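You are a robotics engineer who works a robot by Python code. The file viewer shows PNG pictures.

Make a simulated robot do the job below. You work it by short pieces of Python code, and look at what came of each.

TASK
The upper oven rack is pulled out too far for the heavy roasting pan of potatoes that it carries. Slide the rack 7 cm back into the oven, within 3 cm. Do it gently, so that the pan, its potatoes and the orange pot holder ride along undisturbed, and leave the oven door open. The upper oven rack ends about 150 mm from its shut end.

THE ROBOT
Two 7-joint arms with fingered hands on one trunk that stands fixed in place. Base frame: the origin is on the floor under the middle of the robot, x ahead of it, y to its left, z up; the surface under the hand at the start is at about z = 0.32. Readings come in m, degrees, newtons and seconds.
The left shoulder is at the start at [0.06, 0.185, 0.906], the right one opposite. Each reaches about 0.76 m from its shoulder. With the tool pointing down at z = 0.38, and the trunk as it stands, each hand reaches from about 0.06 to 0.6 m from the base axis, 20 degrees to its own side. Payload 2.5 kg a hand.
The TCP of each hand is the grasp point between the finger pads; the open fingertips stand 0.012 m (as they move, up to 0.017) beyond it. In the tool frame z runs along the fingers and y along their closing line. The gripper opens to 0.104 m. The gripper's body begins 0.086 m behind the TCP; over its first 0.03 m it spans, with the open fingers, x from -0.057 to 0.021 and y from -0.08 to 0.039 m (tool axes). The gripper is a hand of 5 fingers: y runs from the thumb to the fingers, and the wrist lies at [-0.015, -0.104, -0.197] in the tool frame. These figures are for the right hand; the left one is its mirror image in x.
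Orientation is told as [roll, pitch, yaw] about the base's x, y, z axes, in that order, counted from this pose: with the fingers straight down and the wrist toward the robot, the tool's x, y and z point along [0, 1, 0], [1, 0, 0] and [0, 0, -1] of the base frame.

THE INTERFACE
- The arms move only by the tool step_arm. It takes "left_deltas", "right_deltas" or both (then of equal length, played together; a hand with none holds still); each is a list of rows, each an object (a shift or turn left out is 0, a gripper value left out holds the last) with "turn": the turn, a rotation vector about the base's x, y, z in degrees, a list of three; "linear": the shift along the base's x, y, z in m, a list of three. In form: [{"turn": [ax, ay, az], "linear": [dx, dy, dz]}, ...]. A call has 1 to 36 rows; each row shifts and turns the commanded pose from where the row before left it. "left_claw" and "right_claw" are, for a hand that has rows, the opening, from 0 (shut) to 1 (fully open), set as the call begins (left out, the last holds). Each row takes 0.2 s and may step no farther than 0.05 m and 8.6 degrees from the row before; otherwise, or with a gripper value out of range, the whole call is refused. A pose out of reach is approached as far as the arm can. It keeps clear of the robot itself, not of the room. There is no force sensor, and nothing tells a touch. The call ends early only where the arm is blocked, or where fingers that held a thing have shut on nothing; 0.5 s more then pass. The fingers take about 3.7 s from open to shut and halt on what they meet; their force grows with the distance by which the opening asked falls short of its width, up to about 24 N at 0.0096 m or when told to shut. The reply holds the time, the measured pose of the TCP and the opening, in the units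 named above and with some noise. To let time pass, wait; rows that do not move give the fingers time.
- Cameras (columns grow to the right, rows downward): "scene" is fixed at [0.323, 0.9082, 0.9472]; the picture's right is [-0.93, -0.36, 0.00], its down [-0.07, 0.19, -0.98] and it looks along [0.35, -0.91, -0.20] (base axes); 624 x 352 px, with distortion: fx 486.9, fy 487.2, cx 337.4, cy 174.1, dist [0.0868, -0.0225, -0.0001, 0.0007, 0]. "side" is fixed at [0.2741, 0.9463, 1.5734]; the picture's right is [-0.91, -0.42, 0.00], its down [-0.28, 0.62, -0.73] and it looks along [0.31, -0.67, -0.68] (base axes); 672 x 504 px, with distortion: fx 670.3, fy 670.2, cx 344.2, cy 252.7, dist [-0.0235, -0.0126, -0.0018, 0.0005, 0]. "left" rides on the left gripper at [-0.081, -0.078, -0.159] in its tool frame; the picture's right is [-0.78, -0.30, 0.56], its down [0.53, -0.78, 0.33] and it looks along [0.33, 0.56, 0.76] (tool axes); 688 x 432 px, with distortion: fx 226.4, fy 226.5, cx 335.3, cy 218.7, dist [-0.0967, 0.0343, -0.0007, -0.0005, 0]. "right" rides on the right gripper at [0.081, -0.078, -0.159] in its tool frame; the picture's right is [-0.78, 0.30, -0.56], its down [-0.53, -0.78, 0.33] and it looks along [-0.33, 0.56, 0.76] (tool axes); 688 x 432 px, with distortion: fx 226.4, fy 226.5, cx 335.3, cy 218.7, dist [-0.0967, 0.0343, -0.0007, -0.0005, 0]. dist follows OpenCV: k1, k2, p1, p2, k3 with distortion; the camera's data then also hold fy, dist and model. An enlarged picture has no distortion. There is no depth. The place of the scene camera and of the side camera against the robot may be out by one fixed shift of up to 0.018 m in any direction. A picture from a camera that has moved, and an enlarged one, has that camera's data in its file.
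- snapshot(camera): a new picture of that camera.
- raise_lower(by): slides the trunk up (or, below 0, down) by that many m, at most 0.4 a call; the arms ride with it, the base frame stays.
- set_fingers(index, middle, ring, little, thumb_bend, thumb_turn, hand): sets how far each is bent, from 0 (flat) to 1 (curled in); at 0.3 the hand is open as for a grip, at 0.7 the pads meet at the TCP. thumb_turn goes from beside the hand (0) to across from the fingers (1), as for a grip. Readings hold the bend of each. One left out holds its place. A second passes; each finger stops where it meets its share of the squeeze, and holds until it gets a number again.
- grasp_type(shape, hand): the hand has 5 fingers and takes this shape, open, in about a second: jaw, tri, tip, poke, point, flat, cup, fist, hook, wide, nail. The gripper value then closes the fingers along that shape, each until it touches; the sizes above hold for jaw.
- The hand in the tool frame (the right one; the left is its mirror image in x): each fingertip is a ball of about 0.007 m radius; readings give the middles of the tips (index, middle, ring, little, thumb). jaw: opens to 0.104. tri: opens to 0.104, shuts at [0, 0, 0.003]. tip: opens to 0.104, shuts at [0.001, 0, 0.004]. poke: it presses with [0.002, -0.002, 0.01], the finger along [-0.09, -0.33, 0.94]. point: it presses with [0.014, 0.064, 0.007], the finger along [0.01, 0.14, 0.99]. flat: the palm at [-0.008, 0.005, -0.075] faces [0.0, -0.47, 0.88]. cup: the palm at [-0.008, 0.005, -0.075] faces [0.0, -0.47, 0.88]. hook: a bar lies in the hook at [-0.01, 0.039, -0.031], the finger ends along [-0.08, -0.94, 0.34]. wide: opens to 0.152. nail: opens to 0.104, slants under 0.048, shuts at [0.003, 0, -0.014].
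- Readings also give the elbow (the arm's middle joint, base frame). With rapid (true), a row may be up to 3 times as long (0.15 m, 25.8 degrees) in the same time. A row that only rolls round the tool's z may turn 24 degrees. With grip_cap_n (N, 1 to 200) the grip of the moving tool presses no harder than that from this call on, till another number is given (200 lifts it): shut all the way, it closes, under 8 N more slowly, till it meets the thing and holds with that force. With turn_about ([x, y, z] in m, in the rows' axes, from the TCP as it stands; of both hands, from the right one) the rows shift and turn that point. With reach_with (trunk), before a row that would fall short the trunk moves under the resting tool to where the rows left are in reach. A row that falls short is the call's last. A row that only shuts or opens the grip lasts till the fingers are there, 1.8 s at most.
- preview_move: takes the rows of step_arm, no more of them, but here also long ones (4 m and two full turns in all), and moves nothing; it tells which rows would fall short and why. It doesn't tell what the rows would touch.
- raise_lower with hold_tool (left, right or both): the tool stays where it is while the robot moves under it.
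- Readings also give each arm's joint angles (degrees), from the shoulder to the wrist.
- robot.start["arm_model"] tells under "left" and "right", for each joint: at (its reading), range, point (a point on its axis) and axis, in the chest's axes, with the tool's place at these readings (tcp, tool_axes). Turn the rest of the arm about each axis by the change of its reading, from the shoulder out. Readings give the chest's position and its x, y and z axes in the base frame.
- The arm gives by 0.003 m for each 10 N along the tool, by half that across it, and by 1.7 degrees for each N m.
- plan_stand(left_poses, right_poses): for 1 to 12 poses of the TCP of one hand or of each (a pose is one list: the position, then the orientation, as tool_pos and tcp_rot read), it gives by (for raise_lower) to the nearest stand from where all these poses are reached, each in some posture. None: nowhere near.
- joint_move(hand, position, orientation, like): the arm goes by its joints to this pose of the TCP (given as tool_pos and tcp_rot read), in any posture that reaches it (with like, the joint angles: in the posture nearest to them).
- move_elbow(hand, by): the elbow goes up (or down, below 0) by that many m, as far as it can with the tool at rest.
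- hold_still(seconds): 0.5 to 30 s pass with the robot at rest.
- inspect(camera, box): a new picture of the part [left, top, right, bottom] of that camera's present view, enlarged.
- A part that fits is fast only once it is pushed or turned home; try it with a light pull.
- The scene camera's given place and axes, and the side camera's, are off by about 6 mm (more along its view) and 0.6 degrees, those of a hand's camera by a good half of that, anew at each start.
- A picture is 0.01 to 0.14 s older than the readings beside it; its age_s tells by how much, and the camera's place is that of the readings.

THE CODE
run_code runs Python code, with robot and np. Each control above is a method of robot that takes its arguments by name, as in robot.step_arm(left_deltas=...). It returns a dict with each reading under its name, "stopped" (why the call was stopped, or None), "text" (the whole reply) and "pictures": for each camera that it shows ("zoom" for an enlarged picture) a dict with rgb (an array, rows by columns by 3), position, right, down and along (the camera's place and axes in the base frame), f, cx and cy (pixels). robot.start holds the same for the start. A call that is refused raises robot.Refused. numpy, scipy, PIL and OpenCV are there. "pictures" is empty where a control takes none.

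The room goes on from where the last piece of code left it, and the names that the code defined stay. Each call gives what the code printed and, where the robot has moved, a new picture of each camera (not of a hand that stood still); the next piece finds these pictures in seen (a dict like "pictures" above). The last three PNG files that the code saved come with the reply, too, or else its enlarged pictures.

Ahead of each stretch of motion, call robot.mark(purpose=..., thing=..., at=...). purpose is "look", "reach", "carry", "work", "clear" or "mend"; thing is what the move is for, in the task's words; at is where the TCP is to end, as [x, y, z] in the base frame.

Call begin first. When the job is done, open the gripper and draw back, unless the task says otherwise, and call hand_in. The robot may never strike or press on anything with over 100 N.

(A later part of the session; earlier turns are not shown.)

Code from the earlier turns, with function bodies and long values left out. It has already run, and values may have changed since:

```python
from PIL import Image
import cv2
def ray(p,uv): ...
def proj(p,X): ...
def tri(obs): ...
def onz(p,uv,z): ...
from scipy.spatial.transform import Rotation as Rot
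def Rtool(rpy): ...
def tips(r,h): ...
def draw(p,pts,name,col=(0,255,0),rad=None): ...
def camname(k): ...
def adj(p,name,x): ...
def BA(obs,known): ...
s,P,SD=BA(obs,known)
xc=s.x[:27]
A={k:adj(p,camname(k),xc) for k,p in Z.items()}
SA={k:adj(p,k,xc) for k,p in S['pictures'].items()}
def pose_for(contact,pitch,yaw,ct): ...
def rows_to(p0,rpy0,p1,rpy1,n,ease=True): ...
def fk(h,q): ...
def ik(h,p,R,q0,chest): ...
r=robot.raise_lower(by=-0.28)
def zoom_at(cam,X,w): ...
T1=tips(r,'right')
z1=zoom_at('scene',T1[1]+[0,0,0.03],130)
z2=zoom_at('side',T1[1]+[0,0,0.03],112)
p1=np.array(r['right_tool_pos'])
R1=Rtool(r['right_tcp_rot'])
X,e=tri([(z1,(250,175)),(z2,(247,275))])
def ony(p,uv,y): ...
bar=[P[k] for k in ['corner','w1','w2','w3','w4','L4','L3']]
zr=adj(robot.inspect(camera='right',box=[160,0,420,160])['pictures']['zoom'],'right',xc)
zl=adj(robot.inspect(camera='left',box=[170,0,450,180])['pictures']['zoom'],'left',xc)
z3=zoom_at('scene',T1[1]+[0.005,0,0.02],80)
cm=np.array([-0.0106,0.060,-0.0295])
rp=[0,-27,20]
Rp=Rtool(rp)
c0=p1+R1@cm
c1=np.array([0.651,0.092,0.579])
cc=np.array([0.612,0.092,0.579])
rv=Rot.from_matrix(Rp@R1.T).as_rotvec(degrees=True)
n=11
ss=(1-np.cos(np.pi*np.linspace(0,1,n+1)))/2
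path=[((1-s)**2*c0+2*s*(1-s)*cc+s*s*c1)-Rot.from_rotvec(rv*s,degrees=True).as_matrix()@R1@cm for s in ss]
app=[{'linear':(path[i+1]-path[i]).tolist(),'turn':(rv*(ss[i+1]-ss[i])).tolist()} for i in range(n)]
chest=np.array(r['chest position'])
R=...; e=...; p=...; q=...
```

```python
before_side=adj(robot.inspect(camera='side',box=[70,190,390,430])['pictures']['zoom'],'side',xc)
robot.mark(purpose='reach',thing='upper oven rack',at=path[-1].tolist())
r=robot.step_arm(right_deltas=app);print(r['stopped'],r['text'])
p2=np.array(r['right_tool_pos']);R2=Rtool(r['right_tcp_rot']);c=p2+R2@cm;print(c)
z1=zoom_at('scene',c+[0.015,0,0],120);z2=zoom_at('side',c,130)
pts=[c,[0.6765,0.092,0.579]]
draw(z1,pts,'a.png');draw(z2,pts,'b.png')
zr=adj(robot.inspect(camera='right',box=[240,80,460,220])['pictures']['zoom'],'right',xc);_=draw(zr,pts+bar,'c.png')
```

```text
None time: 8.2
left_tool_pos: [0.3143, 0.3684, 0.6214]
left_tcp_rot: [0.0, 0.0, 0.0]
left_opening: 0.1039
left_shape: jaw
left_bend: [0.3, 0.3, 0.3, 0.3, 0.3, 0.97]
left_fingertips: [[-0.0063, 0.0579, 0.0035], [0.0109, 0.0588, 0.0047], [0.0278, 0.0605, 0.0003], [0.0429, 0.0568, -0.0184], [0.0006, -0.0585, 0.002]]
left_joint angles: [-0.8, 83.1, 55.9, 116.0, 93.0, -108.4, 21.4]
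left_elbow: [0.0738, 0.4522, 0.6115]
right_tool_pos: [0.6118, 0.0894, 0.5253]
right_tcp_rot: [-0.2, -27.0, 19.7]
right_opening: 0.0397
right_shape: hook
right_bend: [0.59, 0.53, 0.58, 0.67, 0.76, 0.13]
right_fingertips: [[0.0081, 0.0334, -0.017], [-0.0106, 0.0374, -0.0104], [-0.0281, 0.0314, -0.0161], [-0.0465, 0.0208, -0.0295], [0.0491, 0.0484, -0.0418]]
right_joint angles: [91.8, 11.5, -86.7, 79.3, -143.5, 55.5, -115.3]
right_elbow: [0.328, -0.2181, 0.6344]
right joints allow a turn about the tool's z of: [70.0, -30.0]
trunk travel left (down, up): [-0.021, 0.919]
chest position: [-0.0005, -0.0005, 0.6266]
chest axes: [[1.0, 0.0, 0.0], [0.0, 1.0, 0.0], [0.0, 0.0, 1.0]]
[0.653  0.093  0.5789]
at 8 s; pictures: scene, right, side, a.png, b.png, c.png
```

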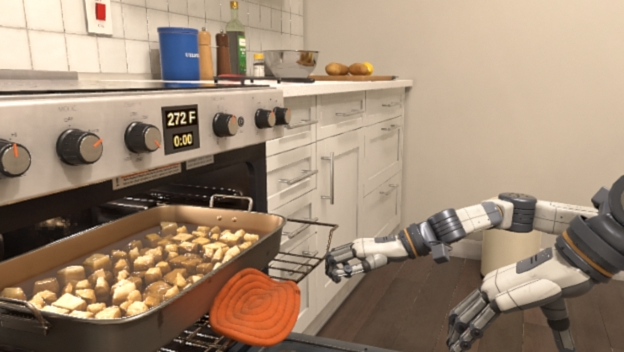

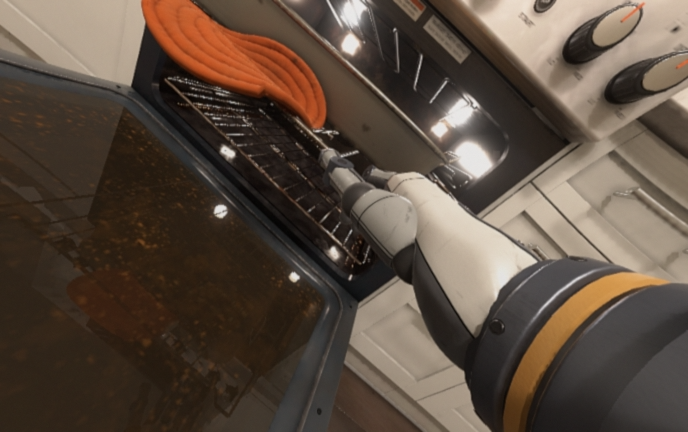

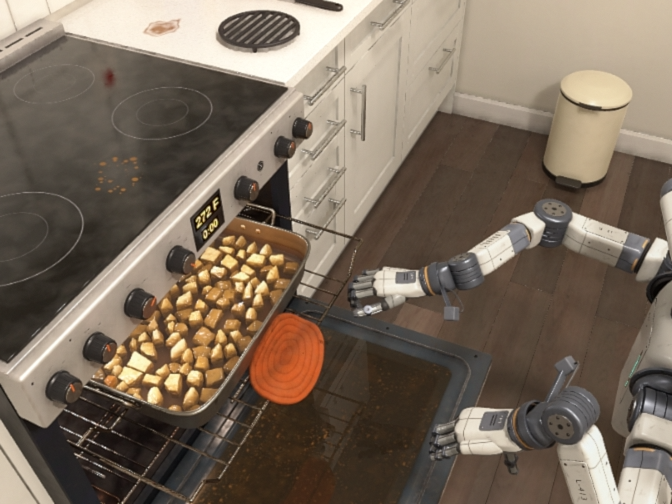

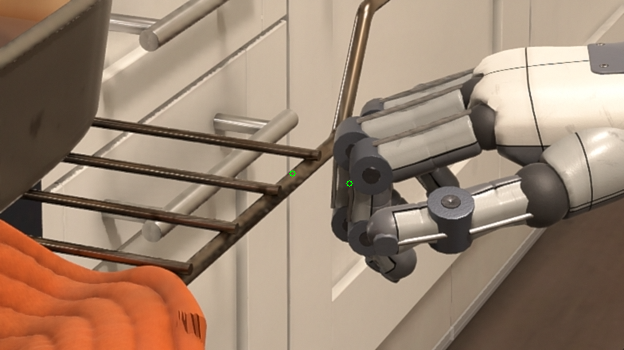

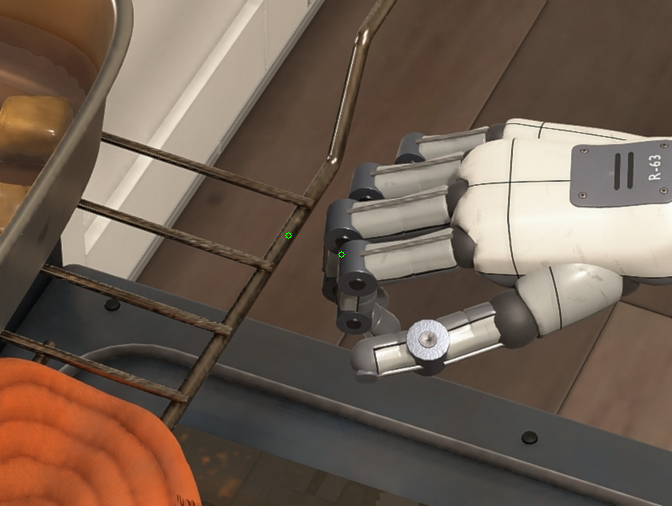

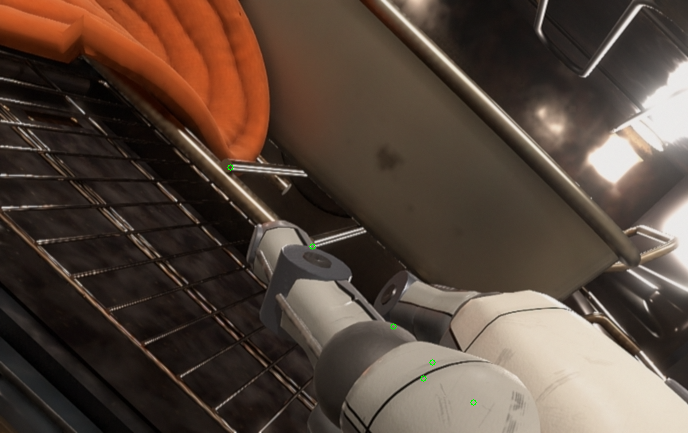

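```python
robot.mark(purpose='work',thing='upper oven rack',at=[0.696,0.089,0.524])
dx=[0.002,0.004,0.004,0.003,0.003,0.004,0.005,0.005,0.004,0.002]
dz=[-0.0005,-0.001,-0.0005]+[0]*7
r=robot.step_arm(right_deltas=[{'linear':[a,0,b]} for a,b in zip(dx,dz)]);print(r['stopped'],r['right_tool_pos'],r['right_tcp_rot'],r['right_bend'],r['right_fingertips'])
p3=np.array(r['right_tool_pos']);R3=Rtool(r['right_tcp_rot']);c=p3+R3@cm;print(c)
z1=zoom_at('scene',c+[0.015,0,0],120)
za=adj(robot.inspect(camera='side',box=[200,180,400,330])['pictures']['zoom'],'side',xc)
sh=np.array([c[0]+0.010-0.6765,0,0]);print(sh)
draw(z1,[b+sh for b in bar],'a.png');_=draw(za,[b+sh for b in bar+[P['riv1'],P['riv2']]],'b.png')
```

```text
None [0.643, 0.0895, 0.523] [-0.1, -28.3, 19.4] [0.59, 0.52, 0.59, 0.67, 0.76, 0.13] [[0.0081, 0.0334, -0.017], [-0.0106, 0.0374, -0.0104], [-0.0281, 0.0296, -0.0153], [-0.0465, 0.0208, -0.0295], [0.0491, 0.0484, -0.0418]]
[0.6831 0.0924 0.5774]
[0.0166 0.     0.    ]
at 11 s; pictures: scene, right, side, a.png, b.png
```

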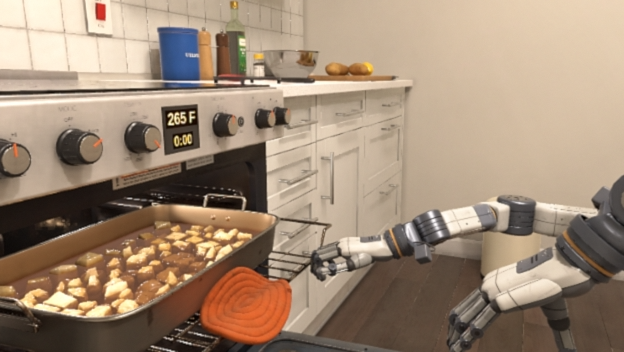

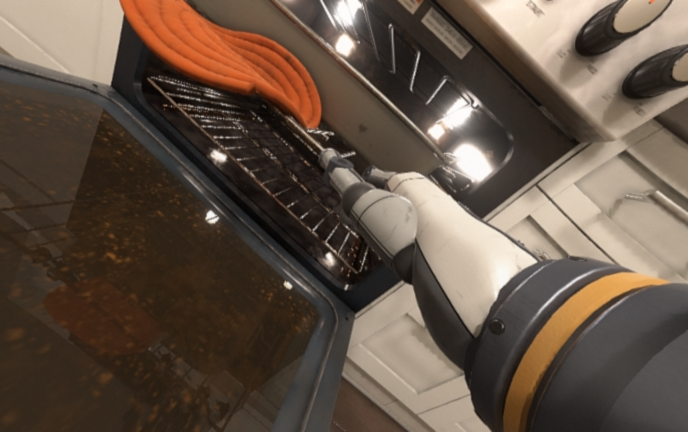

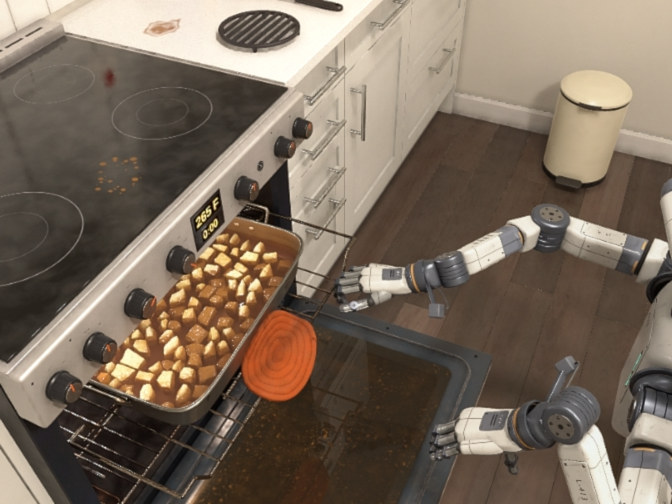

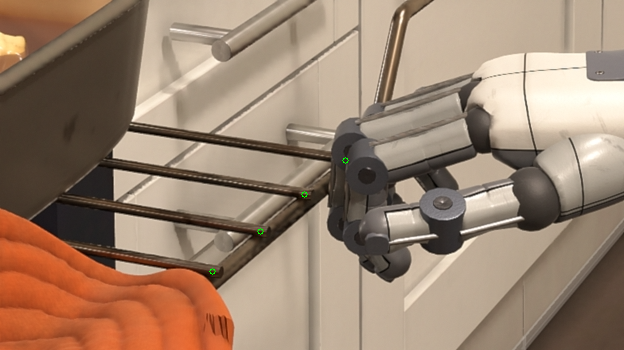

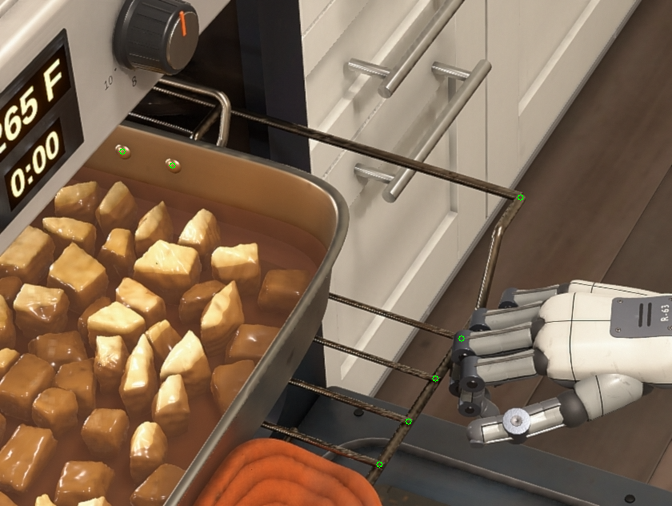

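```python
robot.mark(purpose='work',thing='upper oven rack',at=[0.697,0.089,0.523])
t=np.linspace(0,1,19);s=t-np.sin(2*np.pi*t)/(2*np.pi);s=0.5*s+0.5*(1-np.cos(np.pi*t))/2
r=robot.step_arm(right_deltas=[{'linear':[0.054*d,0,0]} for d in np.diff(s)]);print(r['stopped'],r['right_tool_pos'],r['right_tcp_rot'],r['right_bend'],r['right_joint angles'])
p3=np.array(r['right_tool_pos']);R3=Rtool(r['right_tcp_rot']);c=p3+R3@cm;print(c)
za=adj(robot.inspect(camera='side',box=[200,180,400,330])['pictures']['zoom'],'side',xc)
zb_=adj(robot.inspect(camera='side',box=[120,330,352,504])['pictures']['zoom'],'side',xc)
zc=adj(robot.inspect(camera='scene',box=[150,180,400,352])['pictures']['zoom'],'scene',xc)
sh=np.array([0.07,0,0]);G=[b+sh for b in bar+[P['riv1'],P['riv2'],np.array([0.678,0.6181,0.6197])]]
draw(za,G,'a.png');draw(zb_,G,'b.png');_=draw(zc,G,'c.png')
```

```text
None [0.7011, 0.0899, 0.524] [0.0, -28.0, 19.2] [0.59, 0.53, 0.58, 0.67, 0.76, 0.13] [91.4, -3.4, -86.5, 39.9, -129.9, 36.7, -137.0]
[0.7415 0.0928 0.5782]
at 15 s; pictures: scene, right, side, a.png, b.png, c.png
```

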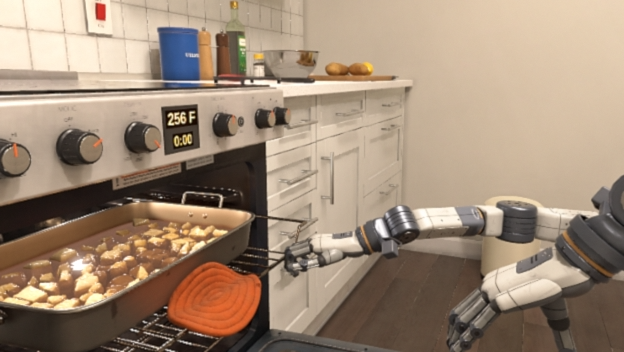

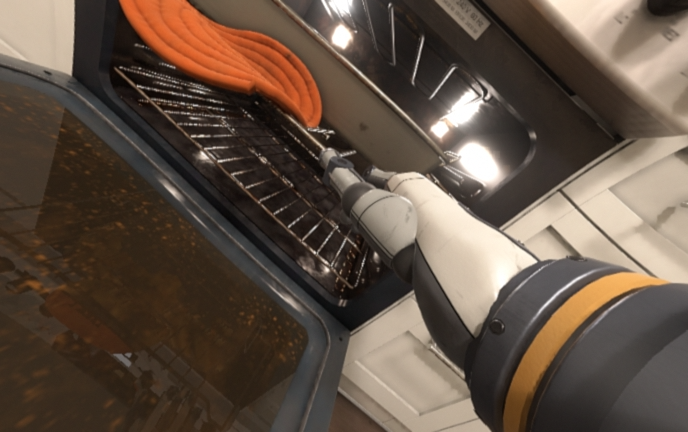

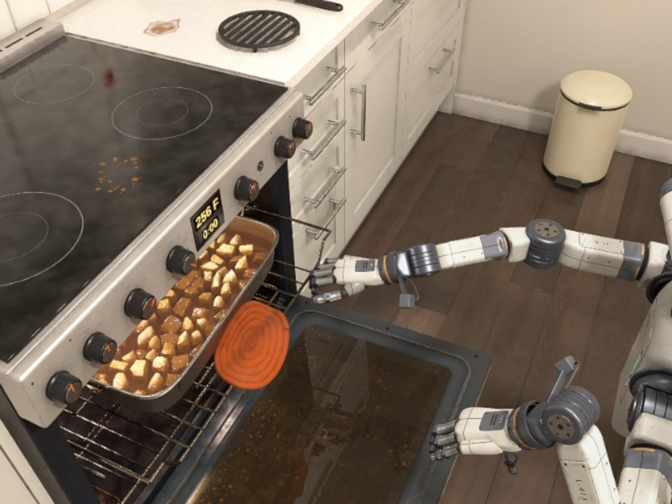

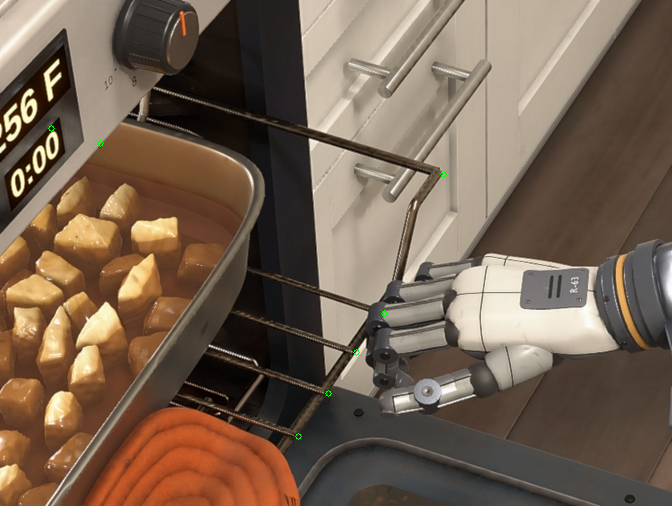

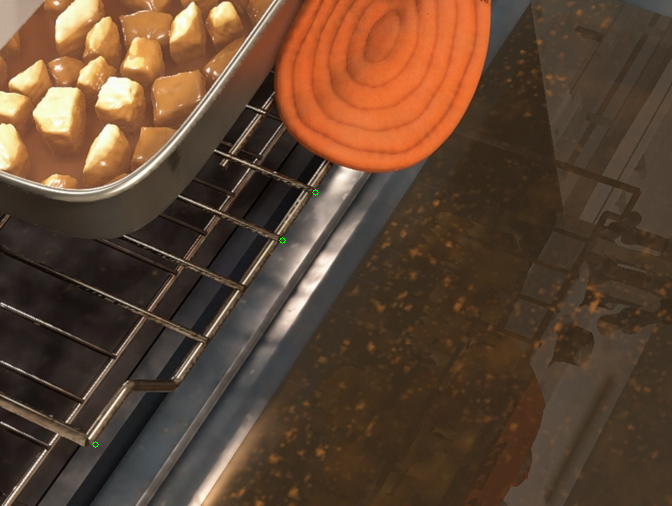

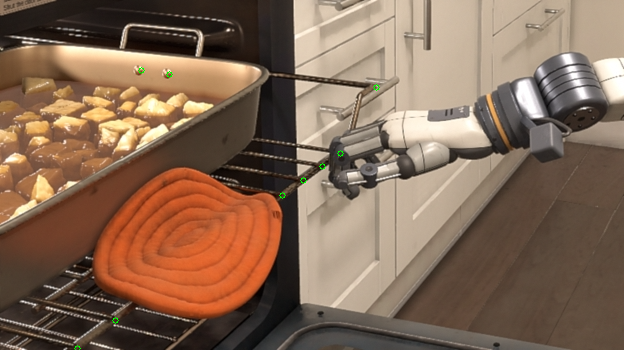

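```python
tgt=p3+[-0.15,0,0.02]
robot.mark(purpose='clear',thing='upper oven rack',at=tgt.tolist())
s=(1-np.cos(np.pi*np.linspace(0,1,9)))/2
r=robot.step_arm(right_deltas=[{'linear':[-0.15*a,0,0.02*b]} for a,b in zip(np.diff(s),np.diff(s**2))],right_claw=1.0);print(r['stopped'],r['right_tool_pos'],r['right_bend'])
za=adj(robot.inspect(camera='side',box=[200,180,400,330])['pictures']['zoom'],'side',xc)
zb_=adj(robot.inspect(camera='side',box=[120,330,352,504])['pictures']['zoom'],'side',xc)
zc=adj(robot.inspect(camera='scene',box=[150,180,400,352])['pictures']['zoom'],'scene',xc)
def track(a,b,uv,z,h=18):
    X=onz(a,uv,z);g=np.round(proj(b,X+[0.07,0,0])).astype(int);u,v=uv;w=h+30
    x0,y0=max(g[0]-w,0),max(g[1]-w,0)
    m=cv2.matchTemplate(b['rgb'][y0:g[1]+w,x0:g[0]+w],a['rgb'][v-h:v+h,u-h:u+h],cv2.TM_CCOEFF_NORMED)
    _,sc,_,l=cv2.minMaxLoc(m);return onz(b,(x0+l[0]+h,y0+l[1]+h),z)-X,round(sc,2)
print('rack',track(A['side2'],zb_,(262,440),0.60,32))
print('pan',track(A['side2'],zb_,(215,240),0.65,25))
print('holder',track(A['side2'],zb_,(483,80),0.59,30))
for n_,z in zip('abc',(za,zb_,zc)): Image.fromarray(z['rgb']).save(n_+'.png')
```

```text
None [0.5494, 0.0884, 0.5436] [0.59, 0.53, 0.58, 0.67, 0.76, 0.13]
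rack (array([0.076 , 0.0121, 0.    ]), 0.46)
pan (array([ 0.0735, -0.0007,  0.    ]), 0.88)
holder (array([ 0.0734,  0.0002, -0.    ]), 0.93)
at 17 s; pictures: scene, right, side, a.png, b.png, c.png
```

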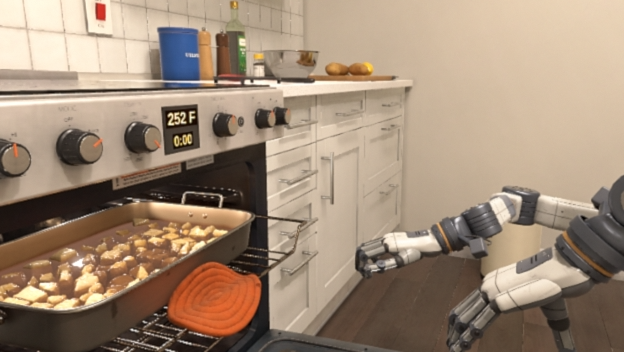

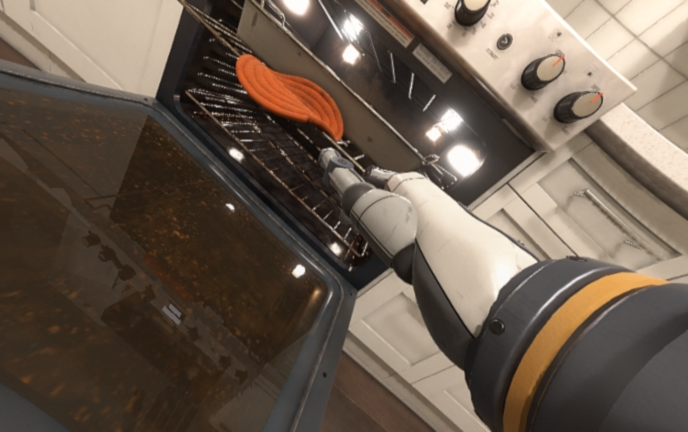

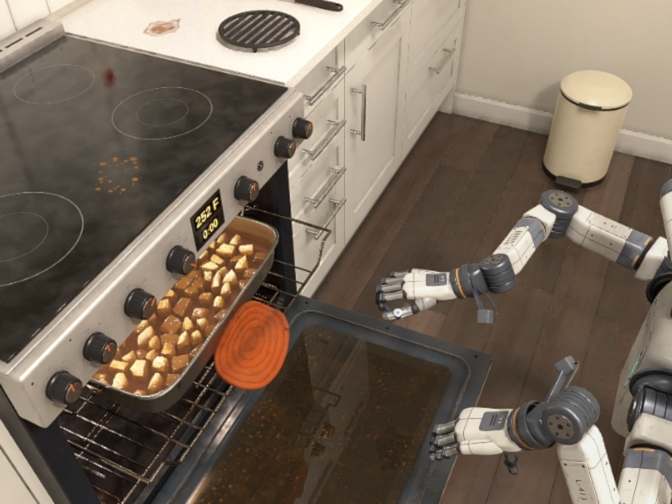

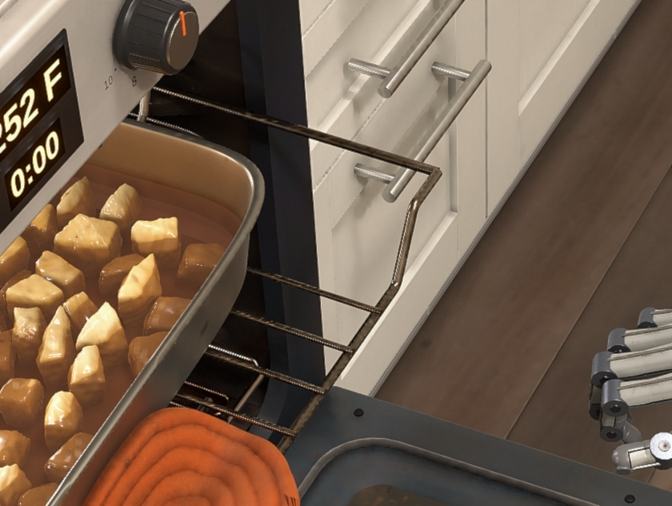

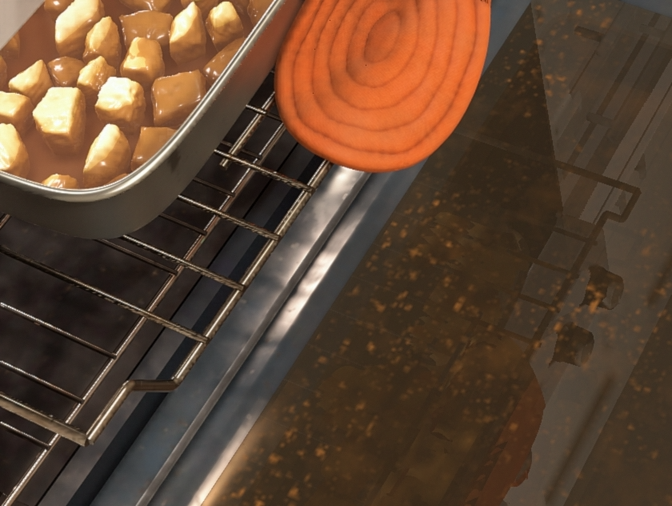

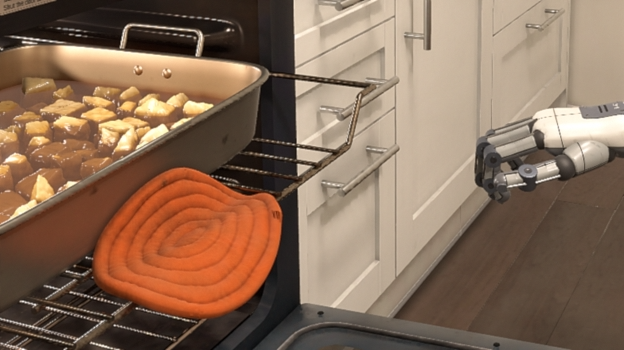

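```python
print(onz(za,(438,172),0.6197)-onz(A['side1'],(545,204),0.6197))
print(onz(zb_,(88,442),0.6197)-onz(A['side2'],(207,497),0.6197))
```

```text
[0.0745 0.0001 0.    ]
[0.0744 0.0006 0.    ]
at 17 s; pictures: none, as the robot has not moved
```

Request:
hand_in()

```text
Handed in.
```

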